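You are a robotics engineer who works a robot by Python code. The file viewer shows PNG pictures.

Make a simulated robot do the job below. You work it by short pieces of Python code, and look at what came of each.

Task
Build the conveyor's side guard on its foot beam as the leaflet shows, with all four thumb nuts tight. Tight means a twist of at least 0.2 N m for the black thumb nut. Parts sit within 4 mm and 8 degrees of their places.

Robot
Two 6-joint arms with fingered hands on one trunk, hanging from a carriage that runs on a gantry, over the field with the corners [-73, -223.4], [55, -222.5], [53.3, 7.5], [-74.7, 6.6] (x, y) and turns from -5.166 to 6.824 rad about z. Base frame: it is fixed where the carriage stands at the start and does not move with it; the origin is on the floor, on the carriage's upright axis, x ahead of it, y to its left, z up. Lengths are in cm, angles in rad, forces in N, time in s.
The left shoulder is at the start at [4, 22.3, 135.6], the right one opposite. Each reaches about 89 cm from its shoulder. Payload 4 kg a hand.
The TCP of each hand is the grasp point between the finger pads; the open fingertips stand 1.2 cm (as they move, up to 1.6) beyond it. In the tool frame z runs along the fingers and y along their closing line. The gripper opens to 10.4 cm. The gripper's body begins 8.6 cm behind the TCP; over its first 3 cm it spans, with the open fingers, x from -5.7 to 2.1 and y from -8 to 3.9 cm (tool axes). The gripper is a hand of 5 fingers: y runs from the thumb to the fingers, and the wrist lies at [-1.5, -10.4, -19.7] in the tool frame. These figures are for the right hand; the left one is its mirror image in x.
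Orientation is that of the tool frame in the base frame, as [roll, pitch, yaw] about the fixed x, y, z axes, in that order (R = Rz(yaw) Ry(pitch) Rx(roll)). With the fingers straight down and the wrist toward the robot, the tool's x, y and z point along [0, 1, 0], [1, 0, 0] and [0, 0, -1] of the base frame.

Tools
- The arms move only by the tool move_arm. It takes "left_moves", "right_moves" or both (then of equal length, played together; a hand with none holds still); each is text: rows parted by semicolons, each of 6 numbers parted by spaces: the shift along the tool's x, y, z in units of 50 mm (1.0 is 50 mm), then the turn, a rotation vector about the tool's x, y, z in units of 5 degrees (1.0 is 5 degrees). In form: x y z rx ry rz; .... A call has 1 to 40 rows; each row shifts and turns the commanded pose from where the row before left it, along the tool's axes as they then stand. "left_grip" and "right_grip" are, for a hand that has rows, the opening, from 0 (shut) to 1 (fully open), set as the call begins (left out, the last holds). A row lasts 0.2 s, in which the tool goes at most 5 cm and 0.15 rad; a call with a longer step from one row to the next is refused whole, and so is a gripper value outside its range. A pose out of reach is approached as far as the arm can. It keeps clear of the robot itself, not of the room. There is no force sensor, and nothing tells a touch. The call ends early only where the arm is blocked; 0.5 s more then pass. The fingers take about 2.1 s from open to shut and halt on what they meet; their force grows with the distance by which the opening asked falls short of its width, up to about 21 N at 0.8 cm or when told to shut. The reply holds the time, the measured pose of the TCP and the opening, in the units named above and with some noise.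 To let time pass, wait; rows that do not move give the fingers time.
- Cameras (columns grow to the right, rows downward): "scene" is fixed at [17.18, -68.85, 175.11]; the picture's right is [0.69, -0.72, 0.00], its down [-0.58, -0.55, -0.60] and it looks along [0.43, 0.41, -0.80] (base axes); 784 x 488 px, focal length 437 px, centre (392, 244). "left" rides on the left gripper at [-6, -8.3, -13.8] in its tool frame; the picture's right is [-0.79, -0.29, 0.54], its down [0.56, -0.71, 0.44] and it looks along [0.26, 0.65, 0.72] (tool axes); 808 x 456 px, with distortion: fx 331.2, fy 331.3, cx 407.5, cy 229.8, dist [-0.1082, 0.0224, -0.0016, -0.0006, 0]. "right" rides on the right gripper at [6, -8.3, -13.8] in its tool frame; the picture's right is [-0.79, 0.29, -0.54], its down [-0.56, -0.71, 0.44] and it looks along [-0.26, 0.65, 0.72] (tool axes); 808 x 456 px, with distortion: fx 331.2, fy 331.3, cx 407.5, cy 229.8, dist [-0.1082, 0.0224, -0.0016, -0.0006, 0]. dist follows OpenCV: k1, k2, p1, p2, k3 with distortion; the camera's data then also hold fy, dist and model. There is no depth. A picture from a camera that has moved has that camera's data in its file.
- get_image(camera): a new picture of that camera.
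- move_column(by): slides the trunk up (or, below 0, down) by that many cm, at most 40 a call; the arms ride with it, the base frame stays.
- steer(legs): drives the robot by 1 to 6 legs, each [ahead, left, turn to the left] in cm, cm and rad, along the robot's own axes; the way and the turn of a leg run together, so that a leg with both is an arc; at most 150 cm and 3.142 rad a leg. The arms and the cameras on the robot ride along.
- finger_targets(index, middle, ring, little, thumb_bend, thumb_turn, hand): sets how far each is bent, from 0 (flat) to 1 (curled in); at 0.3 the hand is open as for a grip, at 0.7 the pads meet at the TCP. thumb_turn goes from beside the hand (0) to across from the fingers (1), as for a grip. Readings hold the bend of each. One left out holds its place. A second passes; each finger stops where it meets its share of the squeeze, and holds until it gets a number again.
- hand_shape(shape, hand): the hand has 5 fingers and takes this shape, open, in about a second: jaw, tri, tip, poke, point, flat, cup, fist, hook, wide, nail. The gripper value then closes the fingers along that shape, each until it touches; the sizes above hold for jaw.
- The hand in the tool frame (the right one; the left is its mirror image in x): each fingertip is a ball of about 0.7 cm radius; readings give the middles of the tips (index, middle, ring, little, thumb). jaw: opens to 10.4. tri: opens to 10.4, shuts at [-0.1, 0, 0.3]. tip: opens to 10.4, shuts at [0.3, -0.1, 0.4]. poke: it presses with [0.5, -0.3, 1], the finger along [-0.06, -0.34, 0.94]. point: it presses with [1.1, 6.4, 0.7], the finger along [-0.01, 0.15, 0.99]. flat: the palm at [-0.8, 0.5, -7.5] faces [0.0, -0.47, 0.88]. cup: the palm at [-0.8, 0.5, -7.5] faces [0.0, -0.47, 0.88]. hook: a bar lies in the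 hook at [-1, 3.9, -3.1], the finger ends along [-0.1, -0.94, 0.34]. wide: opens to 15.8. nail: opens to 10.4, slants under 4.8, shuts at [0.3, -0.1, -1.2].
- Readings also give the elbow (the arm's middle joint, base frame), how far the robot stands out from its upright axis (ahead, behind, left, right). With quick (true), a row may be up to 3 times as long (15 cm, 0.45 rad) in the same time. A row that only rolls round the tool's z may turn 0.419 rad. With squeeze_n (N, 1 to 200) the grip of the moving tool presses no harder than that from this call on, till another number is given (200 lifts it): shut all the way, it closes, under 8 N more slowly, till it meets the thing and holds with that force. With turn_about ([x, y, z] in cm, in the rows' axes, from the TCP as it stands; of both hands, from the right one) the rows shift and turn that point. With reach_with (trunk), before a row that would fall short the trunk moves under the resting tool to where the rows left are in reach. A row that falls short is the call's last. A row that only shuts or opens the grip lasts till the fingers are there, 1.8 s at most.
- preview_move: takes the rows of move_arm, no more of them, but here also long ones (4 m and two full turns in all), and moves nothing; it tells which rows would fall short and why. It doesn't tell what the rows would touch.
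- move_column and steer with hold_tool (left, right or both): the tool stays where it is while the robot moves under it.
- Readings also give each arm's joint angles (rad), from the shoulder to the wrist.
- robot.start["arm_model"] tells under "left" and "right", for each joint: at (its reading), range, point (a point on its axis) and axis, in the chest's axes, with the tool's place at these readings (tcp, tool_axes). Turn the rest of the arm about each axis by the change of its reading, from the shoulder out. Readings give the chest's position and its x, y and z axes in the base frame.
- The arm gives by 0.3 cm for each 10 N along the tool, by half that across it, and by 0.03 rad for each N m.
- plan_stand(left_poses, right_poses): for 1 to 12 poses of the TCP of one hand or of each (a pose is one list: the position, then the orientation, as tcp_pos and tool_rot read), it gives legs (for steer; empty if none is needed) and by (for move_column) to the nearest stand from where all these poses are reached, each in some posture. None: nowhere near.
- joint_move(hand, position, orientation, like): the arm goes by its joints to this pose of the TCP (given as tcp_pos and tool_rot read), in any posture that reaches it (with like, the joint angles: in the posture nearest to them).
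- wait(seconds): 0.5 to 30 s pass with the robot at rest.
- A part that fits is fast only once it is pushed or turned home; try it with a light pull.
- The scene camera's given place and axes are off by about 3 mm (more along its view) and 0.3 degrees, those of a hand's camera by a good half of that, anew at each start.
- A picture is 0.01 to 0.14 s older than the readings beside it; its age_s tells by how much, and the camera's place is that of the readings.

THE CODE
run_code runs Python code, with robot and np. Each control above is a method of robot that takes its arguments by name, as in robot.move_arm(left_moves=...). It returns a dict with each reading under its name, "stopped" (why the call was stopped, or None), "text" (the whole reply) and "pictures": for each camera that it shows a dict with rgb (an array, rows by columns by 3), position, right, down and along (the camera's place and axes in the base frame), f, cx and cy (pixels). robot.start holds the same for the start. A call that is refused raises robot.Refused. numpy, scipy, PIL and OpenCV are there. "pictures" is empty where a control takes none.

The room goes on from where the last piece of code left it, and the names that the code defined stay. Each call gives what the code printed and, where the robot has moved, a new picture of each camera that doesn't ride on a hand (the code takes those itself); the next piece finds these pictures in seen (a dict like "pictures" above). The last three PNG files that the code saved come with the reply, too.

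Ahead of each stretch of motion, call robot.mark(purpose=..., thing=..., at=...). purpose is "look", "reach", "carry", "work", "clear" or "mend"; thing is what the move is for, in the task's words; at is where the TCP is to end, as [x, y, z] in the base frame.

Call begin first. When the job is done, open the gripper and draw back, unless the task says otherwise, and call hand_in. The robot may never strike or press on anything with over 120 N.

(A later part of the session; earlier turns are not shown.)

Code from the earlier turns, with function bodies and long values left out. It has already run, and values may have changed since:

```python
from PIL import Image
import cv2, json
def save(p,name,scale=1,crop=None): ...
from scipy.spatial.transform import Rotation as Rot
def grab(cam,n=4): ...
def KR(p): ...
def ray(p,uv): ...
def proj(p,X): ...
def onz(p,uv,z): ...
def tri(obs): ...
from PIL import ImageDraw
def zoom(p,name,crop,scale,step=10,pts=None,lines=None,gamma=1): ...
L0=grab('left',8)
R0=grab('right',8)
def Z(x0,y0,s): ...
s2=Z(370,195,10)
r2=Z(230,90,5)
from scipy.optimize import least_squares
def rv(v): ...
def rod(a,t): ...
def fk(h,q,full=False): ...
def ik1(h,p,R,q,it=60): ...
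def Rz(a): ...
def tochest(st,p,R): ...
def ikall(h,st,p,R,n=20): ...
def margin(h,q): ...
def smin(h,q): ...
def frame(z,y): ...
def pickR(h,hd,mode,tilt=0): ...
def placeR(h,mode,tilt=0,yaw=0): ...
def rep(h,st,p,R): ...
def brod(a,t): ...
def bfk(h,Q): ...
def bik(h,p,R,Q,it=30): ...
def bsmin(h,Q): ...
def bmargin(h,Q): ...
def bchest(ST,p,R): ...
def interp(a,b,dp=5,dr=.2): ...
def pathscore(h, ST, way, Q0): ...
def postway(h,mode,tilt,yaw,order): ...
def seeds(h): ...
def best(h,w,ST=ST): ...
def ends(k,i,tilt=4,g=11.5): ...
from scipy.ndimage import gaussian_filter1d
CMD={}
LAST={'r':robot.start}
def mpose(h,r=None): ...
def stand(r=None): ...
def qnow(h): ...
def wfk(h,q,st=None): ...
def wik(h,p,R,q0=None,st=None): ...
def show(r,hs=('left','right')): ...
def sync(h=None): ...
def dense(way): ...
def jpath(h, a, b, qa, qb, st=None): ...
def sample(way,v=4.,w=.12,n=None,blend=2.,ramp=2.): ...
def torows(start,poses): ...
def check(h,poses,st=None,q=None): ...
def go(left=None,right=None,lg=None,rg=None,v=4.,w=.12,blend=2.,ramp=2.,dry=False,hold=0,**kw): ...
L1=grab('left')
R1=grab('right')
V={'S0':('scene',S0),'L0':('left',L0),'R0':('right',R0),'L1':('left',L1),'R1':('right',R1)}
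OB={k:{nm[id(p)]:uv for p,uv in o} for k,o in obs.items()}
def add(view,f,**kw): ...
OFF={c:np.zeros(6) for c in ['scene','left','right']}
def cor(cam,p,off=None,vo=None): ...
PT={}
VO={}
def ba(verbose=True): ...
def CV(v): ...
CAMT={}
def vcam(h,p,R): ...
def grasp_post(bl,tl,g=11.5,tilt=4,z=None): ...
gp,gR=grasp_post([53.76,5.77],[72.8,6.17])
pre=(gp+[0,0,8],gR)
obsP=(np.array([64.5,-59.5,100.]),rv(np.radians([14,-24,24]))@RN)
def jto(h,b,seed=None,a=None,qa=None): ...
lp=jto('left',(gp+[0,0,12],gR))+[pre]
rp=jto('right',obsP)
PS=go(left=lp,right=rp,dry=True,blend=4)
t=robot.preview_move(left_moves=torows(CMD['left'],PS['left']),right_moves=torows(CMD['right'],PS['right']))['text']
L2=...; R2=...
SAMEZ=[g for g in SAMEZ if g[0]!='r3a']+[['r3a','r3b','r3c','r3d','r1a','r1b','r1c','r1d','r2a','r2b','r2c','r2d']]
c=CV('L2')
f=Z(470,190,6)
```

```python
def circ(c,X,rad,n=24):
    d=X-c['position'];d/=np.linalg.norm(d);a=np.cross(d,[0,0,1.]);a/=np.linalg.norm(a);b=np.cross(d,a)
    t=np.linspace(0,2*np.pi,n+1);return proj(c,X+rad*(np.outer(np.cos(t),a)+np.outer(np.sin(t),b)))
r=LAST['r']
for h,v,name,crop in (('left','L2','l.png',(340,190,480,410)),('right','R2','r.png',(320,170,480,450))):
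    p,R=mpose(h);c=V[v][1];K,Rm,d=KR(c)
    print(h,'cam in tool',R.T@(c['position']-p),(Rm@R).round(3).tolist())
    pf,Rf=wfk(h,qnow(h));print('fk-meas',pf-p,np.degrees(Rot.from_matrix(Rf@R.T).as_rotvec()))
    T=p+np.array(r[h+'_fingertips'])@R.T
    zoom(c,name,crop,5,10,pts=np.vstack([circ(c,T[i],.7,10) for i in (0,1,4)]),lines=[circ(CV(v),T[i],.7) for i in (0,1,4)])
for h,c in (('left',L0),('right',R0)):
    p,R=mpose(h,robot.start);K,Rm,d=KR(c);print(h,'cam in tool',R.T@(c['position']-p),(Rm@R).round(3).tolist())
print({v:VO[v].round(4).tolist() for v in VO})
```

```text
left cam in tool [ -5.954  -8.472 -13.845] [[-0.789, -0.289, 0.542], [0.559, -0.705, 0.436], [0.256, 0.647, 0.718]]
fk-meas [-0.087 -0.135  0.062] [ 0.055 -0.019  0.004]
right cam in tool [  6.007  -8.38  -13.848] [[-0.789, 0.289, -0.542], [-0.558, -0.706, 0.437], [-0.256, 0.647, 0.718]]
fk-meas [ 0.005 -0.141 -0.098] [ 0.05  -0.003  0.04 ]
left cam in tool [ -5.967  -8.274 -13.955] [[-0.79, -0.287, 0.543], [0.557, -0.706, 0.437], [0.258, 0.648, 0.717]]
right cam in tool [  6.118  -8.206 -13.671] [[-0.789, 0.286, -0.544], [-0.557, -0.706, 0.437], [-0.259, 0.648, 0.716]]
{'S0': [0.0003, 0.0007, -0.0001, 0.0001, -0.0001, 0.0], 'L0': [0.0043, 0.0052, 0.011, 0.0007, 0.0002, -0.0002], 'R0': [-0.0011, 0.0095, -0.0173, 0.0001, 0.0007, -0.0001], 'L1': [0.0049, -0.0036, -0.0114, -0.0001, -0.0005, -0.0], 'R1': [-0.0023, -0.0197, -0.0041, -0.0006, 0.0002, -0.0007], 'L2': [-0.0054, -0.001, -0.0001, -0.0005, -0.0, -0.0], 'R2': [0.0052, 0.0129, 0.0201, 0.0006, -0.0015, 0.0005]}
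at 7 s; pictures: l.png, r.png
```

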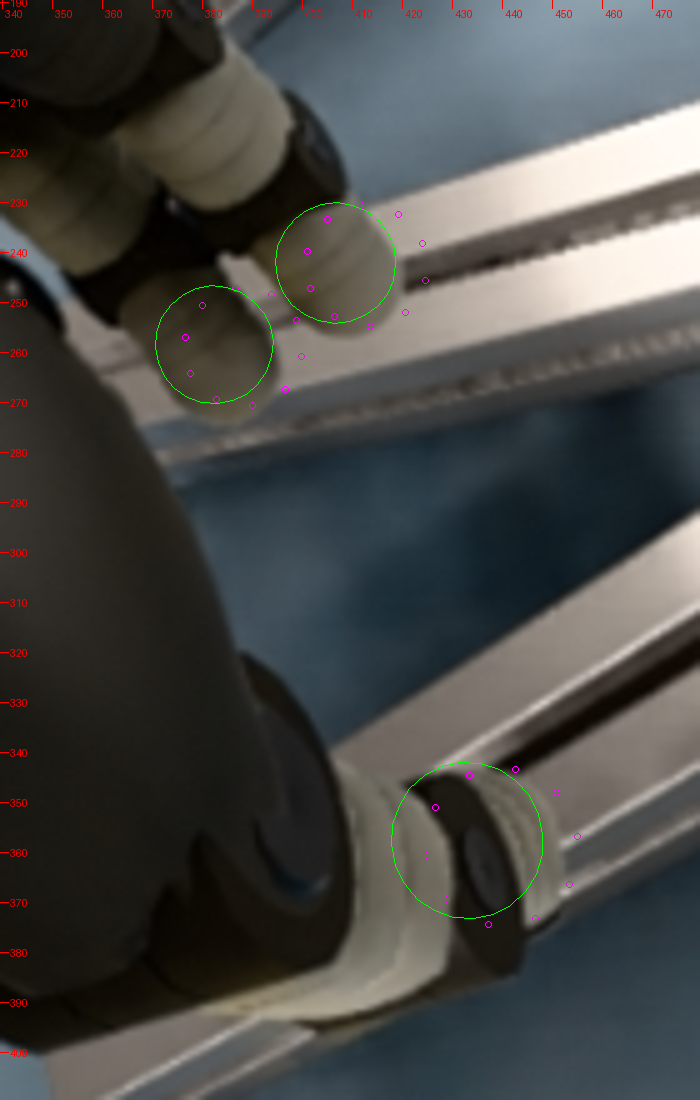

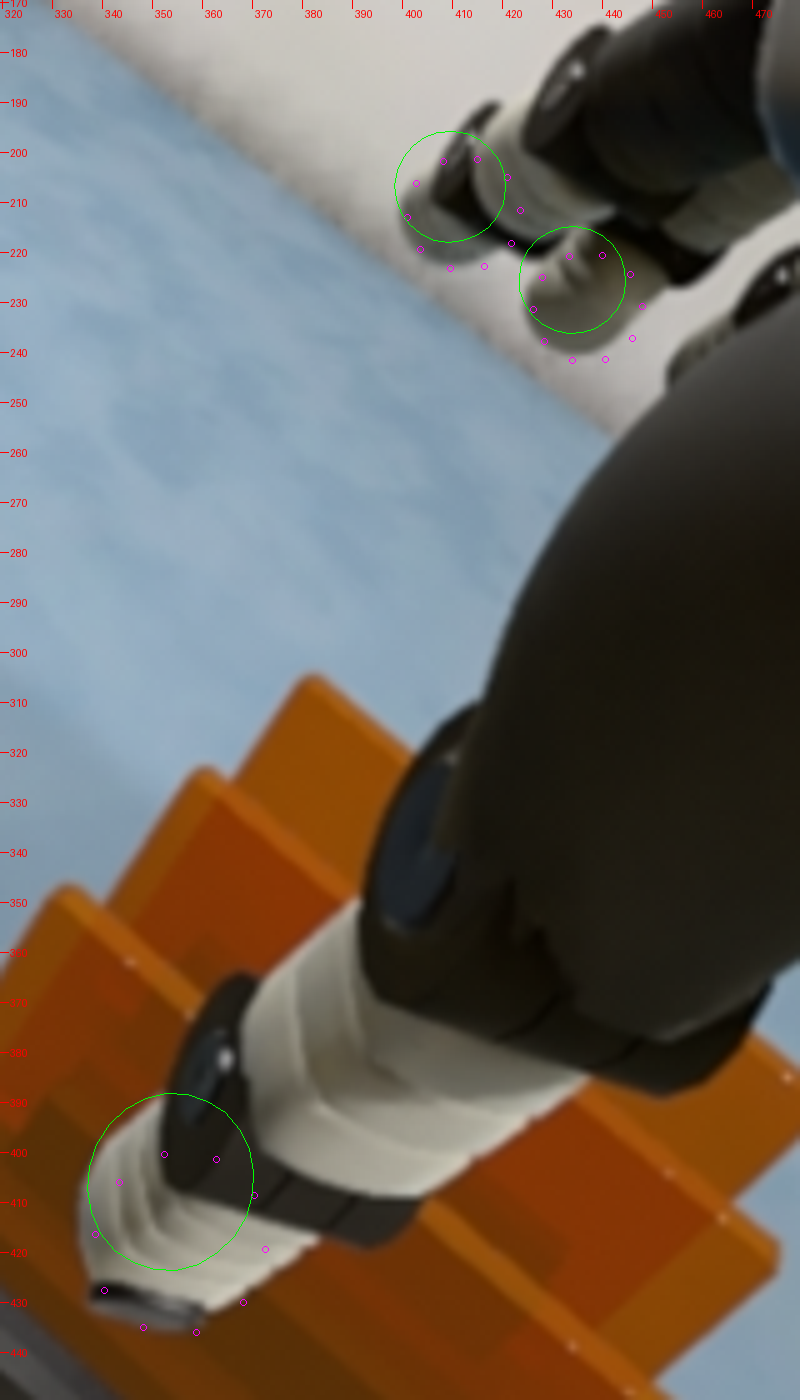

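```python
print(L0['position'],L1['position'],R0['position'],R1['position'])
for h,s in (('left',-1),('right',1)):
    Rm=np.array([[-.789,.288*s,-.543*s],[-.558*s,-.706,.437],[-.257*s,.647,.717]]);u,_,vt=np.linalg.svd(Rm);CAMT[h]=(np.array([6.02*s,-8.33,-13.83]),u@vt)
def toolfrom(h,c):
    K,Rm,d=KR(c);R=Rm.T@CAMT[h][1];return np.array(c['position'])-R@CAMT[h][0],R
TIPOB=[('left',[-.88,3.33,.4],(409,245)),('left',[.96,3.33,.39],(384.7,263.3)),('right',[1.1,5.8,.28],(409.5,212)),('right',[-.98,5.92,.45],(434,230))]
import inspect
def ba(verbose=True):
    names=[k for k in OB if len(OB[k])>1];ix={k:i for i,k in enumerate(names)};vs=list(V);cams=list(OFF)
    X0=np.array([PT[k] if k in PT else tri([(V[v][1],uv) for v,uv in OB[k].items()])[0] for k in names])
    per={v:([ix[k] for k in names if v in OB[k]],np.array([OB[k][v] for k in names if v in OB[k]])) for v in vs}
    vs=[v for v in vs if len(per[v][0])]
    def un(x): return x[:18].reshape(3,6),x[18:18+6*len(vs)].reshape(-1,6),x[18+6*len(vs):].reshape(-1,3)
    def res(x,det=False):
        O,W,X=un(x);r=[];D={}
        for j,v in enumerate(vs):
            c,p=V[v];e=np.atleast_2d(proj(cor(c,p,O[cams.index(c)],W[j]),X[per[v][0]]))-per[v][1];r.append(e.ravel()/.4);D[v]=e
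            r.append(W[j]/([.05]*3+[.001]*3))
        for j,c in enumerate(cams): r.append(O[j]/(np.array([.3,.3,.5,.005,.005,.005])*(1 if c=='scene' else .6)))
        for h,T,uv in TIPOB: r.append((proj(cor(h,vcam(h,np.zeros(3),np.eye(3)),O[cams.index(h)]),T)-uv)/1.3)
        for g in SAMEZ:
            z=X[[ix[k] for k in g if k in ix],2]
            if len(z): r.append((z-z.mean())/.03)
        r.append(np.diff(X[[ix['p%dtip'%i] for i in (1,2,3,4)],:2],2,axis=0).ravel()/.02)
        return D if det else np.concatenate(r)
    s=least_squares(res,np.r_[np.concatenate([OFF[c] for c in cams]),np.zeros(6*len(vs)),X0.ravel()],loss='soft_l1',f_scale=1.5,x_scale='jac',max_nfev=30)
    O,W,X=un(s.x);sd_=np.sqrt(np.diag(np.linalg.inv(s.jac.T@s.jac)));SO,SW,SX=un(sd_)
    for j,c in enumerate(cams): OFF[c]=O[j]; print(c,O[j][:3],np.degrees(O[j][3:]),'+-',SO[j][:3])
    for j,v in enumerate(vs): VO[v]=W[j]
    for k in names: PT[k]=X[ix[k]]
    D=res(s.x,True)
    for v in vs:
        e=np.linalg.norm(D[v],axis=1); print(v,'rms %.2f'%np.sqrt((e**2).mean()),W[vs.index(v)][:3].round(2),[(names[per[v][0][i]],round(float(e[i]),1)) for i in np.where(e>.9)[0]])
    for k in (names if verbose is True else verbose or []): print(k,PT[k].round(2),SX[ix[k]].round(2),end='; ')
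    print()
ba(['p1tip','p2tip','p3tip','p4tip','endF','postD_tl','footFLc','r1a'])
c=CV('L2');f=Z(470,190,6)
zt=PT['postD_tl'][2]
print([onz(c,f(*x),zt).round(2) for x in [(498,324),(0,650),(0,948)]],onz(c,(351.5,413.5),zt-3))
print('tool from cam',toolfrom('left',L2)[0],CMD['left'][0])
```

```text
[ 50.93  36.51 125.88] [ 73.23  -7.09 125.79] [ 33.41 -28.91 126.55] [ 55.46 -72.45 126.6 ]
scene [ 0.058 -0.021  0.001] [ 0.128 -0.237  0.088] +- [0.214 0.213 0.172]
left [ 0.158 -0.07  -0.164] [ 0.039 -0.248 -0.198] +- [0.064 0.054 0.081]
right [ 0.131  0.087 -0.423] [ 0.041 -0.085 -0.075] +- [0.062 0.062 0.104]
S0 rms 0.31 [ 0. -0.  0.] []
L0 rms 0.31 [0.03 0.01 0.02] []
R0 rms 0.40 [ 0.02  0.05 -0.06] [('r3a', 1.0)]
L1 rms 0.31 [-0.    0.01 -0.03] []
R1 rms 0.22 [-0.01 -0.04 -0.02] []
L2 rms 0.20 [ 0.01 -0.02 -0.  ] []
R2 rms 0.32 [0.01 0.02 0.09] []
p1tip [71.33 -1.43 88.08] [0.06 0.06 0.08]; p2tip [ 71.43 -15.4   88.09] [0.05 0.05 0.08]; p3tip [ 71.53 -29.38  88.09] [0.06 0.05 0.08]; p4tip [ 71.64 -43.37  88.09] [0.08 0.07 0.08]; endF [ 70.16 -47.57  83.57] [0.09 0.07 0.1 ]; postD_tl [72.55  5.92 82.9 ] [0.06 0.06 0.09]; footFLc [66.37 -1.95 80.46] [0.06 0.06 0.09]; r1a [ 61.43 -22.28  81.89] [0.07 0.08 0.09]; 
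[array([72.55,  5.93, 82.9 ]), array([66.04,  5.86, 82.9 ]), array([64.63,  2.88, 82.9 ])] [50.736  3.68  79.9  ]
tool from cam [65.26   4.313 89.552] [65.289  4.512 89.65 ]
at 7 s; pictures: none, as the robot has not moved
```

```python
ZT=79.95
gp=np.array([65.1,4.42,81.88])
robot.mark(purpose='reach',thing='first post',at=gp.tolist())
go(left=[(gp,gR)],v=2.5)
def grip(h,val,**kw):
    r=robot.move_arm(**{h+'_moves':'0 0 0 0 0 0',h+'_grip':val},**kw);show(r,[h]);print('  tips',r[h+'_fingertips'],'bend',r[h+'_bend']);return r
r=grip('left',0)
L3=grab('left');save(L3,'l.png',2)
```

```text
t 8.7 stopped None stand [ 22.2   -43.52   -0.002 135.64 ]
  left [65.01  4.36 81.96] [-3.14, -0.069, -3.121] gap 5.12 err [-0.09 -0.06  0.08] rot [-0.1 -0.  -0. ] q [ 0.16  0.23  1.34 -0.42 -1.55  1.55]
t 10.6 stopped None stand [ 22.2   -43.53   -0.002 135.64 ]
  left [64.98  4.34 81.92] [-3.142, -0.071, -3.121] gap 2.34 err [-0.12 -0.08  0.04] rot [ 0.   0.1 -0. ] q [ 0.16  0.23  1.33 -0.42 -1.55  1.55]
  tips [[-0.74, 1.77, 0.39], [1.02, 1.77, 0.37], [2.69, 1.75, -0.15], [4.64, 1.41, -1.23], [-0.14, -1.96, 0.16]] bend [0.62, 0.62, 0.62, 0.66, 0.59, 1.0]
at 11 s; pictures: scene, l.png
```

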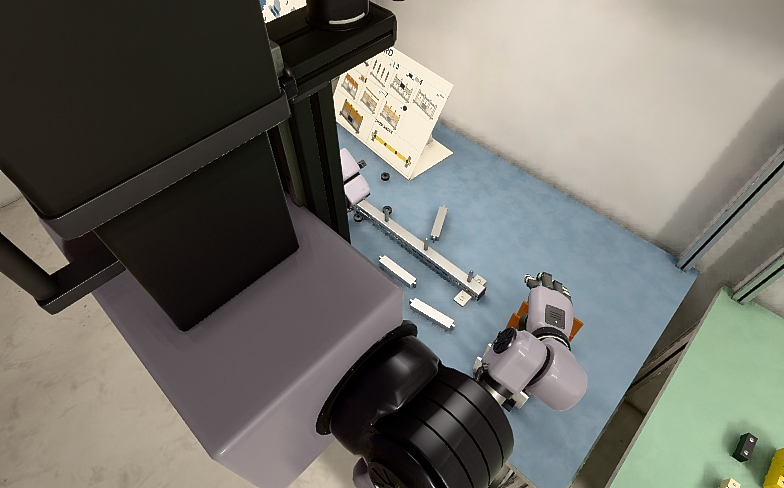

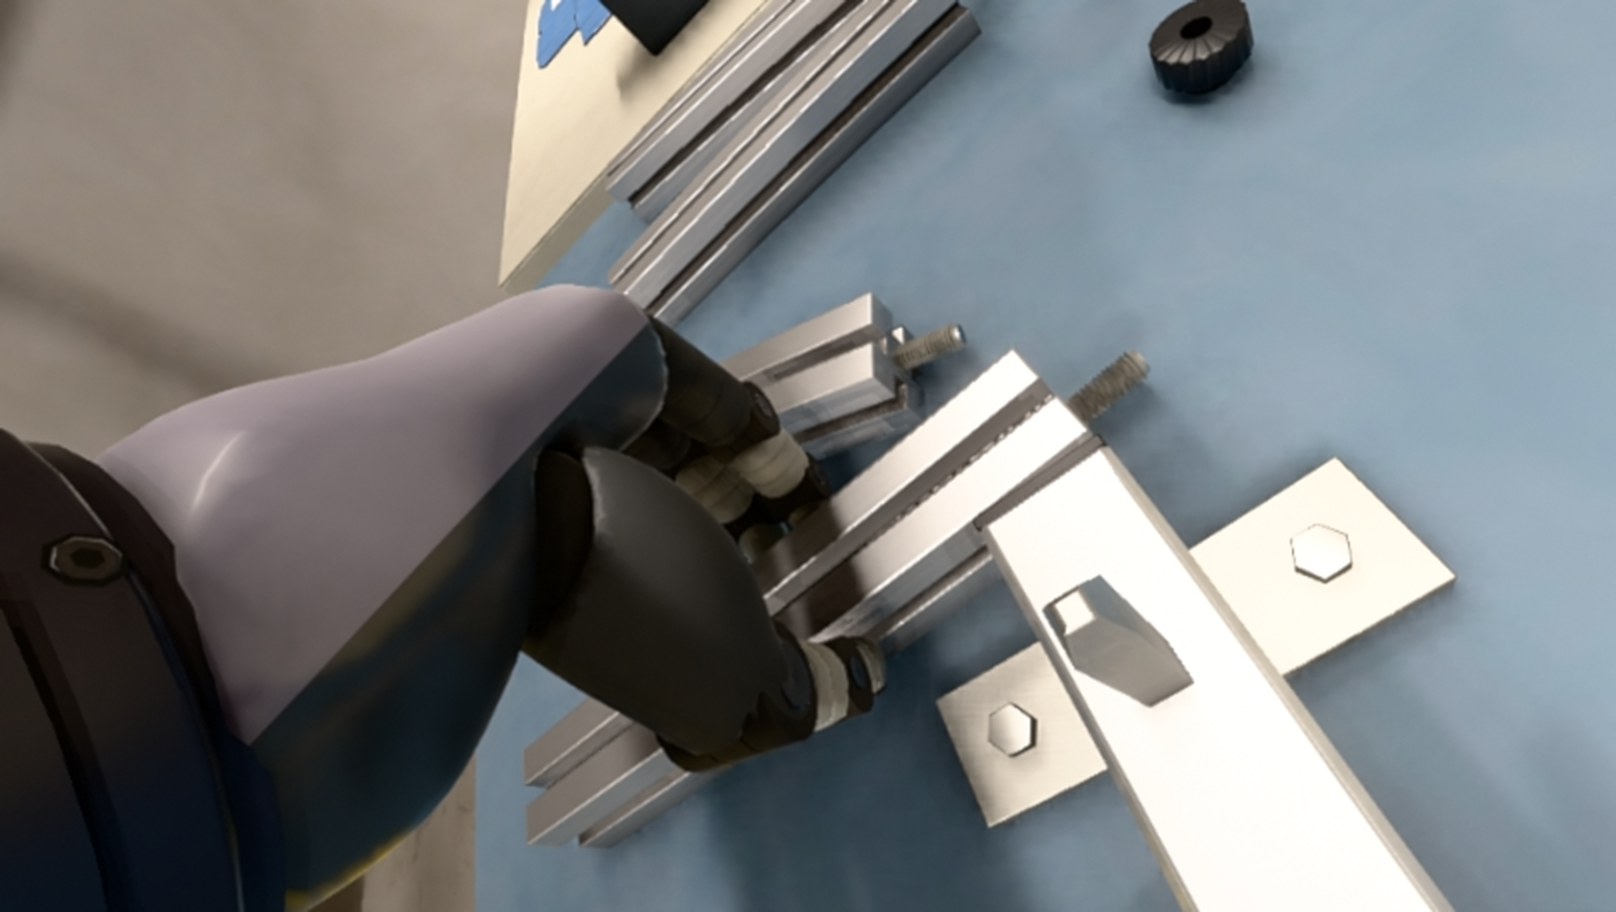

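```python
PIN=np.array([PT['p%dtip'%i] for i in (1,2,3,4)]);ZB=83.5
u=PIN[0,:2]-PIN[3,:2];BY=np.arctan2(u[1],u[0])-np.pi/2;print('beam yaw',np.degrees(BY))
RB=Rz(BY)
# post frame: origin bottom centre, z along the post, x toward the fingers, y toward the palm
def inhand_nom(g=11.3,tilt=4):
    Rt=pickR('left',0,'up',tilt);Rp=np.array([[0,1,0],[0,0,1],[1,0,0.]]).T
    return Rt.T@np.array([-g,0,-.42]),Rt.T@Rp
def tool_for(ih,P,Rw):
    R=Rw@ih[1].T;return np.array(P)-R@ih[0],R
IH=inhand_nom()
def carry_post(i,IH,lift=8,zb=90.5):
    a=(CMD['left'][0]+[0,0,lift],CMD['left'][1]);qa=wik('left',*a)[0]
    b=tool_for(IH,[*PIN[i,:2],zb+2.5],RB);c=tool_for(IH,[*PIN[i,:2],zb],RB)
    return [a]+jto('left',b,np.array([.1,.3,1.3,1.9,-1.3,-.2]),a,qa)+[c]
def trace(PS,IH,k=2):
    q=qnow('left');st=stand()
    for p,R in PS[::k]:
        q=wik('left',p,R,q)[0];P=fk('left',q,True)[2]@Rz(st[2]).T+st[[0,1,3]]
        print('tcp',p.round(0),'bot',(p+R@IH[0]).round(0),'top',(p+R@(IH[0]+IH[1][:,2]*21)).round(0),'elbow',P[2].round(0),'wrist',P[4].round(0),q.round(1))
w=carry_post(3,IH)
PS=go(left=w,dry=True,blend=4)['left'];trace(PS,IH)
print(check('left',PS+sample([PS[-1],tool_for(IH,[*PIN[3,:2],ZB],RB)]))[1])
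print(robot.preview_move(left_moves=torows(CMD['left'],PS))['text'])
```

```text
beam yaw 0.42055790112979075
left n 23 margin 0.26 smin 0.33 dq 0.11 q [-0.01 -0.13  1.87  1.17 -1.    0.34]
tcp [65.  4. 83.] bot [54.  4. 82.] top [75.  5. 82.] elbow [ 35. -13. 103.] wrist [ 65.  -6. 103.] [ 0.2  0.2  1.4 -0.4 -1.6  1.5]
tcp [65.  4. 89.] bot [54.  4. 89.] top [75.  3. 89.] elbow [ 35. -12. 103.] wrist [ 65.  -6. 109.] [ 0.2  0.3  1.6 -0.4 -1.8  1.4]
tcp [67. -1. 87.] bot [56.  0. 86.] top [76. -3. 87.] elbow [ 34. -13. 103.] wrist [ 65.  -7. 109.] [ 0.2  0.2  1.6 -0.2 -1.7  1.3]
tcp [68. -7. 86.] bot [57. -3. 84.] top [ 77. -10.  87.] elbow [ 34. -15. 103.] wrist [ 64.  -9. 108.] [ 0.1  0.2  1.6 -0.1 -1.6  1.2]
tcp [ 69. -12.  85.] bot [59. -8. 82.] top [ 78. -16.  87.] elbow [ 33. -16. 102.] wrist [ 64. -10. 107.] [ 0.1  0.1  1.7  0.1 -1.6  1.1]
tcp [ 70. -18.  86.] bot [ 61. -13.  81.] top [ 78. -23.  89.] elbow [ 33. -18. 102.] wrist [ 64. -12. 106.] [ 0.1  0.1  1.7  0.2 -1.5  1. ]
tcp [ 71. -24.  87.] bot [ 63. -19.  80.] top [ 78. -29.  92.] elbow [ 32. -19. 102.] wrist [ 63. -13. 105.] [ 0.1  0.1  1.8  0.4 -1.4  0.9]
tcp [ 72. -29.  89.] bot [ 65. -25.  81.] top [ 77. -34.  96.] elbow [ 31. -21. 101.] wrist [ 63. -15. 105.] [ 0.1  0.   1.8  0.5 -1.3  0.8]
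tcp [ 72. -34.  93.] bot [ 67. -31.  83.] top [ 76. -38. 101.] elbow [ 31. -22. 101.] wrist [ 62. -18. 104.] [ 0.  -0.   1.8  0.7 -1.2  0.7]
tcp [ 72. -39.  97.] bot [ 69. -36.  86.] top [ 74. -41. 106.] elbow [ 30. -24. 101.] wrist [ 62. -20. 104.] [ 0.  -0.1  1.9  0.9 -1.2  0.6]
tcp [ 72. -42. 102.] bot [ 71. -41.  91.] top [ 72. -43. 112.] elbow [ 29. -26. 102.] wrist [ 61. -22. 104.] [ 0.  -0.1  1.9  1.  -1.1  0.5]
tcp [ 72. -43. 102.] bot [ 72. -43.  90.] top [ 72. -43. 111.] elbow [ 29. -26. 101.] wrist [ 61. -23. 102.] [-0.  -0.1  1.9  1.2 -1.   0.3]
n 27 margin 0.26 smin 0.29 dq 0.11 q [ 0.01 -0.08  1.65  1.36 -0.93  0.1 ]
every row is in reach
left fingertips at the last pose, as now bent (base frame): [[73.5, -43.3, 102.5], [73.5, -43.2, 100.8], [73.5, -42.7, 99.1], [73.1, -41.3, 97.3], [69.7, -43.1, 101.9]]
at 11 s; pictures: scene
```

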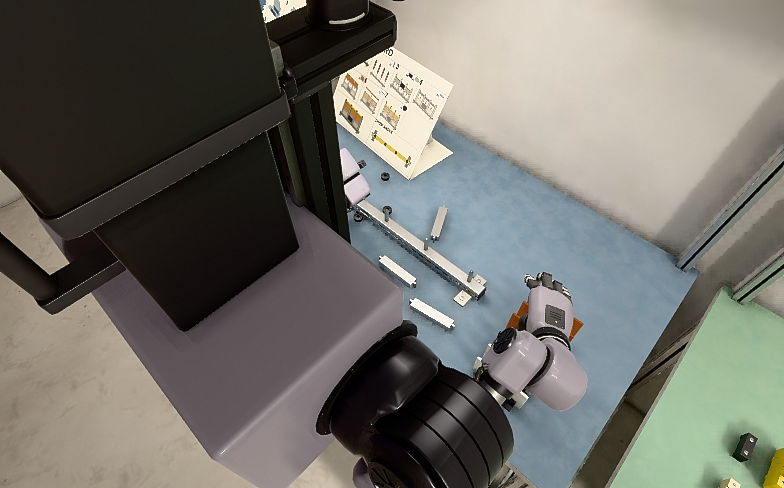

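```python
PC=np.array([[x,y,z] for x in(-1.5,1.5) for y in(-1.5,1.5) for z in(0,19)])
def carry_post(i,IH,lift=9,zb=90.3,floor=91.5):
    a=(CMD['left'][0]+[0,0,lift],CMD['left'][1]);qa=wik('left',*a)[0]
    b=tool_for(IH,[*PIN[i,:2],zb+2],RB);c=tool_for(IH,[*PIN[i,:2],zb],RB)
    w=jto('left',b,np.array([.1,.3,1.3,1.9,-1.3,-.2]),a,qa);out=[a]
    z0=(a[0]+(IH[0]+PC@IH[1].T)@a[1].T)[:,2].min()
    for k,(p,R) in enumerate(w):
        lo=(p+(IH[0]+PC@IH[1].T)@R.T)[:,2].min();fl=min(floor,z0+(k+1)*.8)
        out.append((p+[0,0,max(0,fl-lo)],R))
    return out+[c]
w=carry_post(3,IH)
PS=go(left=w,dry=True,blend=4,v=3.5,w=.11)['left'];trace(PS,IH)
t=robot.preview_move(left_moves=torows(CMD['left'],PS))['text'];print(t)
```

```text
left n 25 margin 0.10 smin 0.32 dq 0.11 q [-0.01 -0.13  1.87  1.18 -1.    0.34]
tcp [65.  4. 83.] bot [54.  4. 82.] top [75.  5. 82.] elbow [ 35. -13. 103.] wrist [ 65.  -6. 103.] [ 0.2  0.2  1.4 -0.4 -1.6  1.5]
tcp [65.  4. 89.] bot [54.  4. 88.] top [75.  4. 88.] elbow [ 35. -12. 103.] wrist [ 65.  -6. 109.] [ 0.2  0.3  1.5 -0.4 -1.7  1.5]
tcp [66.  1. 93.] bot [55.  2. 92.] top [76. -0. 93.] elbow [ 36. -12. 104.] wrist [ 65.  -7. 114.] [ 0.2  0.3  1.7 -0.3 -1.9  1.3]
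tcp [68. -4. 95.] bot [57. -1. 93.] top [77. -6. 95.] elbow [ 36. -13. 104.] wrist [ 65.  -8. 116.] [ 0.2  0.3  1.8 -0.1 -1.9  1.2]
tcp [69. -9. 96.] bot [58. -5. 93.] top [ 78. -13.  97.] elbow [ 36. -14. 103.] wrist [ 64.  -9. 118.] [ 0.2  0.2  1.9  0.  -1.9  1.2]
tcp [ 70. -14.  97.] bot [60. -9. 93.] top [ 78. -19. 100.] elbow [ 36. -15. 103.] wrist [ 64. -10. 118.] [ 0.2  0.2  2.   0.2 -1.9  1.1]
tcp [ 70. -20.  99.] bot [ 62. -14.  93.] top [ 78. -25. 103.] elbow [ 36. -17. 103.] wrist [ 64. -12. 119.] [ 0.2  0.1  2.   0.3 -1.8  1.1]
tcp [ 71. -25. 100.] bot [ 64. -20.  93.] top [ 77. -30. 106.] elbow [ 36. -19. 102.] wrist [ 63. -14. 118.] [ 0.2  0.1  2.1  0.4 -1.8  1. ]
tcp [ 71. -30. 101.] bot [ 66. -25.  93.] top [ 76. -35. 108.] elbow [ 34. -21. 102.] wrist [ 63. -16. 116.] [ 0.2  0.   2.1  0.6 -1.6  1. ]
tcp [ 72. -35. 102.] bot [ 68. -31.  93.] top [ 75. -39. 111.] elbow [ 33. -23. 102.] wrist [ 62. -18. 113.] [ 0.1 -0.   2.1  0.7 -1.5  0.9]
tcp [ 72. -39. 103.] bot [ 69. -37.  92.] top [ 74. -41. 112.] elbow [ 31. -25. 102.] wrist [ 62. -20. 110.] [ 0.1 -0.1  2.   0.8 -1.3  0.7]
tcp [ 72. -42. 103.] bot [ 71. -41.  92.] top [ 72. -43. 113.] elbow [ 30. -26. 102.] wrist [ 61. -22. 105.] [ 0.  -0.1  2.   1.  -1.1  0.5]
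tcp [ 72. -43. 102.] bot [ 72. -43.  90.] top [ 72. -43. 111.] elbow [ 29. -26. 101.] wrist [ 61. -23. 101.] [-0.  -0.1  1.9  1.2 -1.   0.3]
every row is in reach
left fingertips at the last pose, as now bent (base frame): [[73.5, -43.3, 102.3], [73.5, -43.2, 100.6], [73.5, -42.7, 98.9], [73.1, -41.3, 97.1], [69.7, -43.1, 101.7]]
at 11 s; pictures: scene
```

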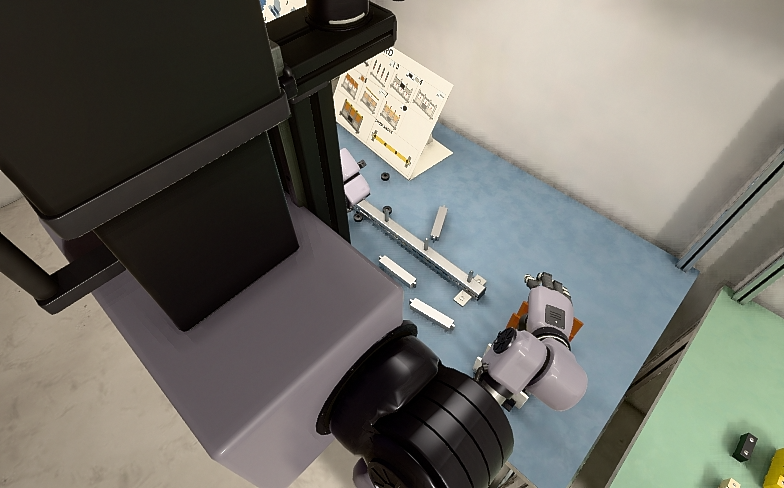

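```python
robot.mark(purpose='carry',thing='first post',at=w[-1][0].tolist())
r=go(left=w,blend=4,v=3.5,w=.11);print(r['left_fingertips'])
L4=grab('left');R4=grab('right');save(L4,'l.png',2);zoom(R4,'r.png',(130,0,380,340),4,10)
```

```text
t 16.1 stopped None stand [ 22.2   -43.52   -0.002 135.64 ]
  left [ 71.61 -42.74 101.53] [-3.137, 1.499, 1.585] gap 2.15 err [-0.02  0.21 -0.07] rot [0.1 0.  0.1] q [-0.01 -0.13  1.87  1.18 -1.    0.34]
[[-0.74, 1.77, 0.39], [1.02, 1.77, 0.37], [2.69, 1.75, -0.15], [4.65, 1.37, -1.3], [-0.1, -1.94, 0.28]]
at 16 s; pictures: scene, l.png, r.png
```

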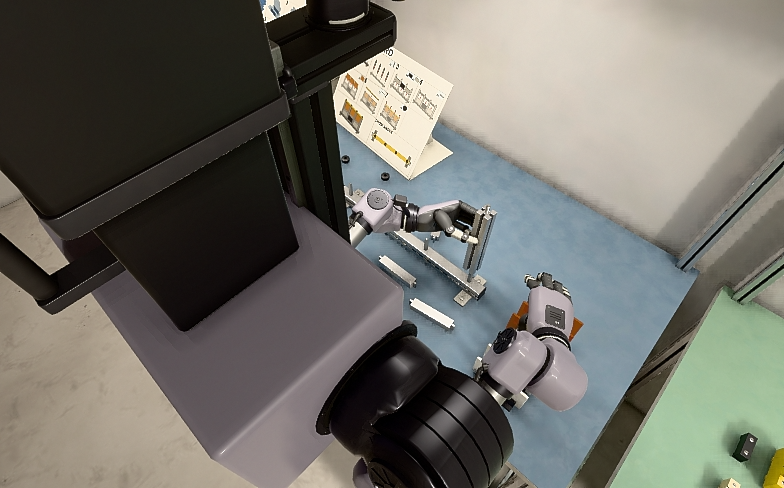

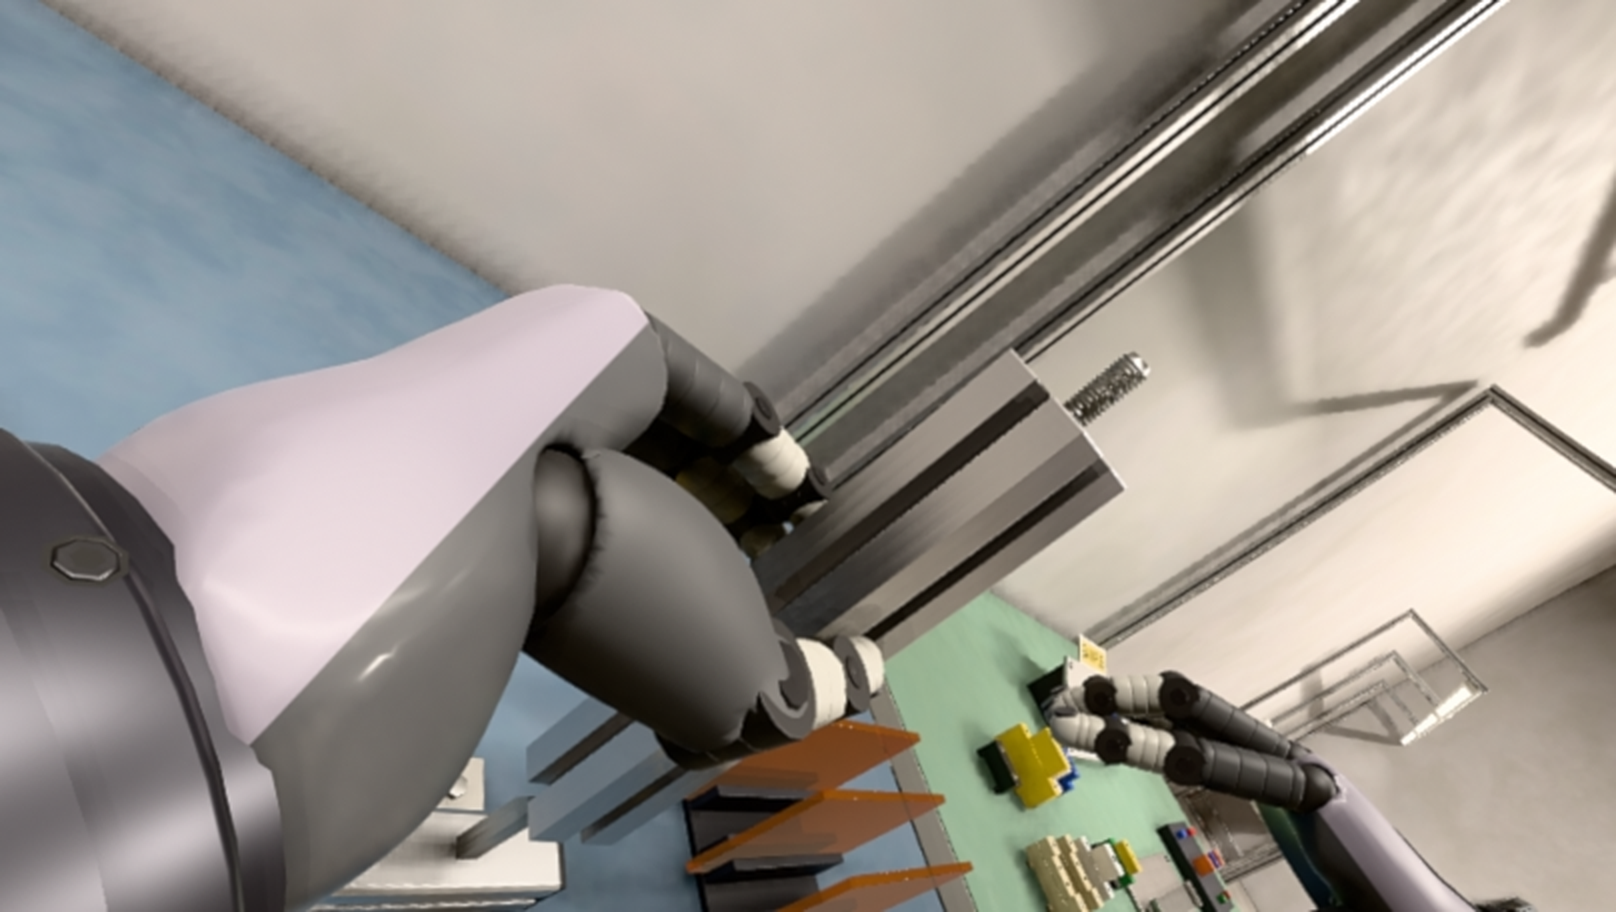

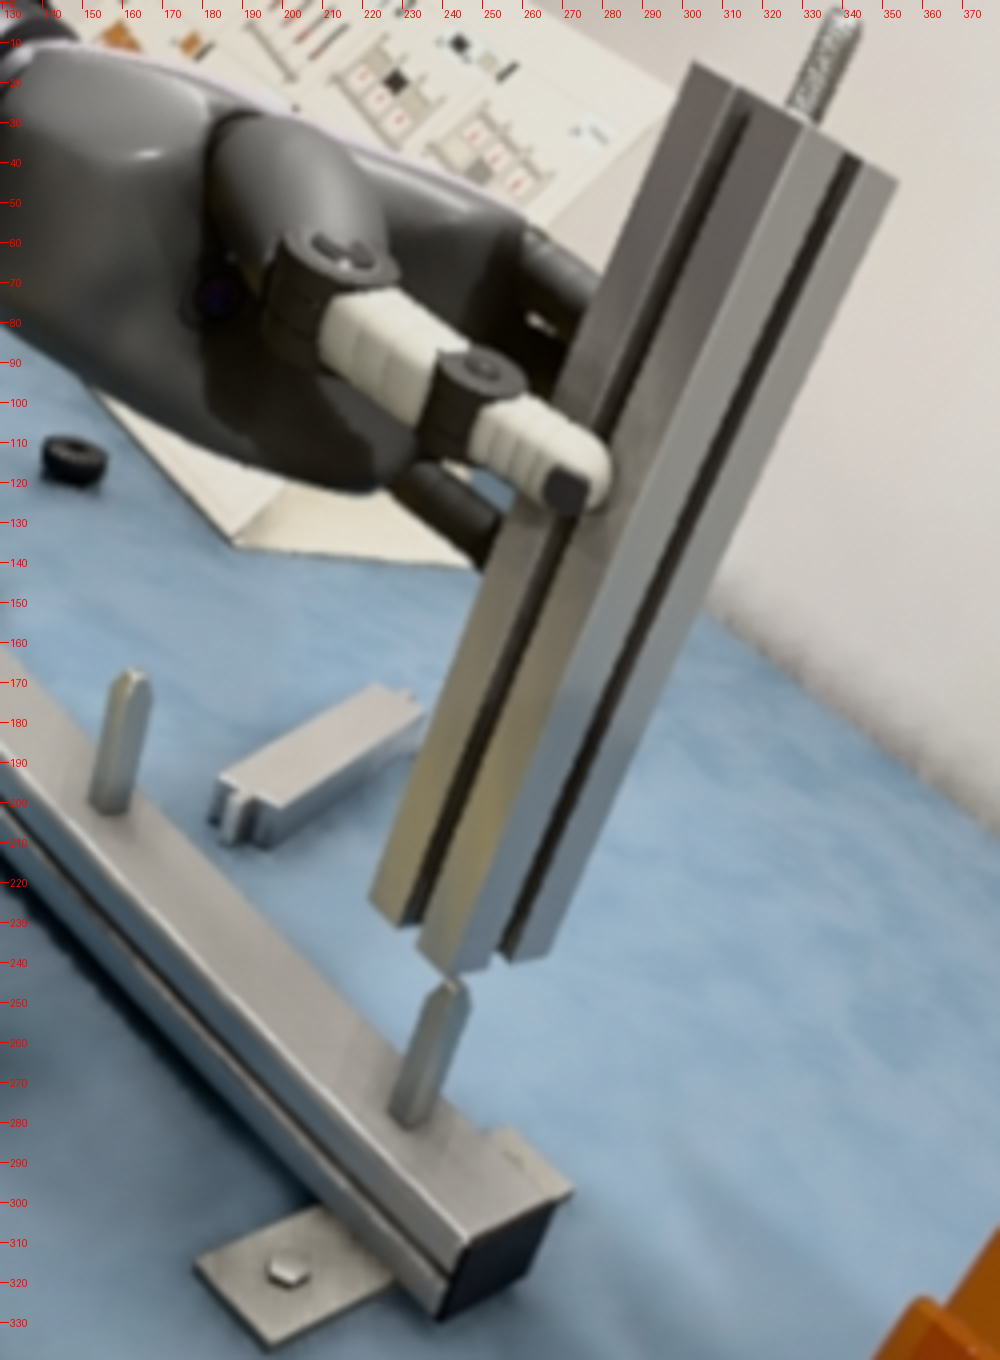

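```python
from scipy.ndimage import map_coordinates,gaussian_filter
def boxedges(lo,hi):
    c=[lo,hi];E=[]
    for ax in range(3):
        for i in (0,1):
            for j in (0,1):
                a=np.zeros(3);o=[k for k in range(3) if k!=ax];a[o[0]]=c[i][o[0]];a[o[1]]=c[j][o[1]];b=a.copy();a[ax]=lo[ax];b[ax]=hi[ax];E.append((a,b))
    return E
def prism(poly,z0,z1):
    E=[]
    for a,b in zip(poly,poly[1:]+poly[:1]):
        E+=[(np.r_[a,z0],np.r_[a,z1]),(np.r_[a,z0],np.r_[b,z0]),(np.r_[a,z1],np.r_[b,z1])]
    return E
def post_model(Lp=19.,s=.325,d=.8):
    E=[];B=[([-1.5+d]*2+[0],[1.5-d]*2+[Lp]),([-.28,-.28,Lp],[.28,.28,Lp+2])]
    for sx in(-1,1):
        for sy in(-1,1):
            P=[np.array([sx*1.5,sy*s]),np.array([sx*1.5,sy*1.5]),np.array([sx*s,sy*1.5])]
            for p in P: E.append((np.r_[p,0],np.r_[p,Lp]))
            for z in(0,Lp): E+=[(np.r_[P[0],z],np.r_[P[1],z]),(np.r_[P[1],z],np.r_[P[2],z])]
            B.append(([min(sx*s,sx*1.5),min(sy*s,sy*1.5),0],[max(sx*s,sx*1.5),max(sy*s,sy*1.5),Lp]))
    return dict(E=E,B=B)
def beam_model(w=.4,h1=3.75,h2=4.55,t=.19,fz=-3.05):
    E=[];B=[([-1.5,-4.25,-3],[1.5,46.25,0])]
    for i in range(4):
        y=14*i
        for sx in(-1,1):
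            for sy in(-1,1):
                E+=[(np.array([sx*w,y+sy*w,0]),np.array([sx*w,y+sy*w,h1]),'sil'),(np.array([sx*w,y+sy*w,h1]),np.array([sx*t,y+sy*t,h2]),'sil')]
        E+=[e for e in boxedges([-t,y-t,h2],[t,y+t,h2+1]) if e[0][2]==h2 and e[1][2]==h2]
        E+=[e for e in boxedges([-w,y-w,0],[w,y+w,1]) if e[0][2]==0 and e[1][2]==0]
        B+=[([-w,y-w,0],[w,y+w,h1]),([-t,y-t,0],[t,y+t,h2])]
    for y in(-1.03,43.0):
        lo,hi=[-5,y-1.5,fz-.5],[5,y+1.5,fz];B.append((lo,hi));E+=[e for e in boxedges(lo,hi) if e[0][2]==fz and e[1][2]==fz]
    E+=[e for e in boxedges([-1.5,-4.25,-3],[1.5,0,0]) if e[0][1]==-4.25 and e[1][1]==-4.25]
    E+=[e for e in boxedges([-1.5,0,-3],[1.5,46.25,0]) if e[0][1]==46.25 and e[1][1]==46.25]
    return dict(E=E,B=B)
def Obj(m,p,R): return dict(m=m,p=np.array(p,float),R=np.array(R,float))
HM=np.array([(0,420),(100,440),(540,272),(645,278),(775,372),(850,470),(835,525),(775,565),(790,615),(885,620),(900,690),(865,730),(700,790),(645,755),(520,675),(445,835),(300,912),(0,912)])/2
def handmask(cam,extra=()):
    m=np.zeros((488,784) if cam=='scene' else (456,808),np.uint8)
    if cam!='scene':
        P=HM.copy()
        if cam=='right': P[:,0]=810-P[:,0]
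        cv2.fillPoly(m,[P.astype(np.int32)],1)
    for e in extra: cv2.fillPoly(m,[np.array(e,np.int32)],1)
    return m
def occluded(C,X,objs,eps=.04):
    occ=np.zeros(len(X),bool)
    for o in objs:
        c=(C-o['p'])@o['R'];x=(X-o['p'])@o['R'];d=x-c;d[np.abs(d)<1e-9]=1e-9
        for lo,hi in o['m']['B']:
            t0=(np.array(lo)+eps-c)/d;t1=(np.array(hi)-eps-c)/d
            a=np.minimum(t0,t1).max(1);b=np.maximum(t0,t1).min(1);occ|=(a<b)&(a<1)&(b>0)
    return occ
def samples(c,mask,o,objs,step=2.5):
    Xs=[];Ds=[];C=c['position'];cl=(C-o['p'])@o['R']
    for e in o['m']['E']:
        a,b=e[0],e[1]
        if len(e)>2:
            cy=round(a[1]/14)*14
            if np.sign(a[0]*cl[0])==np.sign((a[1]-cy)*(cl[1]-cy)): continue
        A=o['p']+o['R']@a;L_=np.linalg.norm(b-a);dist=np.linalg.norm(A-C)
        n=max(1,int(L_/dist*c['f']/step));t=(np.arange(n)+.5)/n
        if n>3: t=t[(t*L_>.12)&((1-t)*L_>.12)]
        Xs.append(a+np.outer(t,b-a));Ds.append(np.tile((b-a)/L_,(len(t),1)))
    X=np.vstack(Xs);D=np.vstack(Ds);W=o['p']+X@o['R'].T
    dz=(W-C)@c['along'];k=(dz>2)&(dz/np.linalg.norm(W-C,axis=1)>.5);X,D,W=X[k],D[k],W[k]
    if not len(X): return X,np.zeros((0,2)),np.zeros((0,2))
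    uv=np.atleast_2d(proj(c,W));H_,W_=mask.shape
    k=(uv[:,0]>5)&(uv[:,0]<W_-6)&(uv[:,1]>5)&(uv[:,1]<H_-6);k[k]&=mask[uv[k,1].astype(int),uv[k,0].astype(int)]==0
    k&=~occluded(C,W,objs);X,D,W,uv=X[k],D[k],W[k],uv[k]
    if not len(X): return X,uv,uv
    T=np.atleast_2d(proj(c,W+.02*D@o['R'].T))-uv;T/=np.linalg.norm(T,axis=1)[:,None]+1e-12
    return X,uv,np.c_[-T[:,1],T[:,0]]
def search(img,uv,N,r):
    s=np.arange(-r-.75,r+.76,.25);T=np.c_[N[:,1],-N[:,0]];pr=0
    for t in(-1,0,1):
        P=uv[:,None]+s[None,:,None]*N[:,None]+t*T[:,None]
        pr=pr+np.stack([map_coordinates(img[...,k],[P[...,1],P[...,0]],order=1,mode='nearest') for k in range(3)],-1)/3
    g=np.linalg.norm(gaussian_filter1d(pr,2,axis=1,order=1,mode='nearest'),axis=2)*4
    pk=(g[:,1:-1]>g[:,:-2])&(g[:,1:-1]>=g[:,2:])&(np.abs(s[1:-1])<=r)
    sc=np.where(pk,np.sqrt(g[:,1:-1])*np.exp(-.5*(s[1:-1]/(r*.7))**2),0);j=sc.argmax(1)+1;i=np.arange(len(j))
    a,b,c_=g[i,j-1],g[i,j],g[i,j+1];off=s[j]+.25*.5*(a-c_)/np.minimum(a-2*b+c_,-1e-9)
    ok=(sc.max(1)>0)&(b>4);return np.where(ok,off,0),np.where(ok,np.minimum(1,b/20),0)
def View(cam,p,extra=(),vo=None): return dict(cam=cam,p=p,mask=handmask(cam,extra),vo=np.zeros(6) if vo is None else vo.copy(),img=p['rgb'].astype(float))
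def vc(v,vo=None): return cor(v['cam'],v['p'],None,v['vo'] if vo is None else vo)
def fit(views,objs,free,sig=None,radii=(4,3,2,1.5,1.5),vsig=(.06,.0012),use=None,quiet=False):
    # free: objects to move; sig: prior sd per free object (6, world shift and turn)
    use=use or objs;P0=[(o['p'].copy(),o['R'].copy()) for o in free];nf=len(free)
    sig=[np.array([1,1,1,.1,.1,.1]) if sig is None else np.array(sig[i] if np.ndim(sig)==2 else sig,float) for i in range(nf)]
    x=np.r_[np.zeros(6*nf),np.concatenate([v['vo'] for v in views])]
    def pose(o,x):
        for i,f in enumerate(free):
            if f is o: return P0[i][0]+x[6*i:6*i+3],rv(x[6*i+3:6*i+6])@P0[i][1]
        return o['p'],o['R']
    for r in radii:
        M=[]
        for j,v in enumerate(views):
            c=vc(v)
            for o in use:
                X,uv,N=samples(c,v['mask'],o,objs)
                if len(X)<2: continue
                off,wt=search(v['img'],uv,N,r);k=wt>0
                if k.sum()>1: M.append((j,o,X[k],uv[k]+off[k,None]*N[k],N[k],np.sqrt(wt[k])))
        def res(x,det=False):
            cs=[vc(v,x[6*nf+6*j:6*nf+6*j+6]) for j,v in enumerate(views)];R_=[]
            for j,o,X,tg_,N,wt in M:
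                p,R=pose(o,x);R_.append(((proj(cs[j],p+X@R.T)-tg_)*N).sum(1)*(1 if det else wt/.7))
            if det: return R_
            e=np.concatenate(R_);e=np.sign(e)*np.sqrt(np.log1p(e**2))*.6
            return np.concatenate([e]+[x[6*i:6*i+6]/sig[i] for i in range(nf)]+[x[6*nf:]/np.tile([vsig[0]]*3+[vsig[1]]*3,len(views))])
        s=least_squares(res,x,x_scale=np.tile([.1,.1,.1,.005,.005,.005],nf+len(views)),max_nfev=8);x=s.x
        for o in free: o['p'],o['R']=pose(o,x)
        for j,v in enumerate(views): v['vo']=x[6*nf+6*j:6*nf+6*j+6].copy()
    sd_=np.sqrt(np.diag(np.linalg.inv(s.jac.T@s.jac)))
    if not quiet:
        print('fit',[(views[m[0]]['cam'][0],len(e),round(float(np.median(np.abs(e))),2)) for m,e in zip(M,res(x,True))])
        for i,o in enumerate(free): print('  p',o['p'].round(2),'+-',sd_[6*i:6*i+3].round(2),'rot vs beam',np.degrees(Rot.from_matrix(RB.T@o['R']).as_rotvec()).round(2),'+-',np.degrees(sd_[6*i+3:6*i+6]).round(2))
        print('  vo',[np.r_[v['vo'][:3],np.degrees(v['vo'][3:])].round(2).tolist() for v in views])
def overlay(v,objs,name,crop=None,scale=4,gamma=1,draw=None):
    c=vc(v);pts=np.vstack([samples(c,v['mask'],o,objs,2)[1] for o in (draw or objs)])
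    if crop is None:
        lo=np.maximum(pts.min(0)-12,0).astype(int);hi=np.minimum(pts.max(0)+12,v['mask'].shape[::-1]).astype(int);crop=(*lo,*hi);scale=min(8,1500/(hi[0]-lo[0]),1200/(hi[1]-lo[1]))
    zoom(v['p'],name,tuple(int(a) for a in crop),scale,20,gamma=gamma);im=Image.open(name);d=ImageDraw.Draw(im)
    for u,w_ in pts:
        x=(u-crop[0]+.5)*scale;y=(w_-crop[1]+.5)*scale;d.rectangle([x-.7,y-.7,x+.7,y+.7],fill=(0,255,0))
    im.save(name)
def ctool(v):
    # true tool pose as the camera reports it
    return toolfrom(v['cam'],v['p'])
PM=post_model();BM=beam_model()
BEAM=Obj(BM,[*PIN[3,:2],83.54],RB)
vL=View('left',L4);vR=View('right',R4,[[(0,0),(290,60),(283,130),(250,145),(130,130),(0,100)]],VO['R2'])
tp,tR=ctool(vL);P4=Obj(PM,tp+tR@IH[0],tR@IH[1]);print(P4['p'])
fit([vL,vR],[BEAM,P4],[P4],radii=(6,5,4,3,2,1.5,1.5))
overlay(vL,[BEAM,P4],'l.png',(190,160,600,456),4);overlay(vR,[BEAM,P4],'r.png',(130,0,380,345),4)
```

```text
[ 71.674 -43.178  90.253]
fit [('l', 60, 0.27), ('l', 465, 0.13), ('r', 178, 0.18), ('r', 495, 0.31)]
  p [ 71.13 -43.33  90.04] +- [0.02 0.02 0.03] rot vs beam [-0.76  2.2  -2.37] +- [0.07 0.07 0.19]
  vo [[0.01, 0.05, 0.04, 0.05, 0.0, 0.01], [0.0, 0.0, 0.04, -0.04, -0.02, 0.01]]
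at 16 s; pictures: l.png, r.png
```

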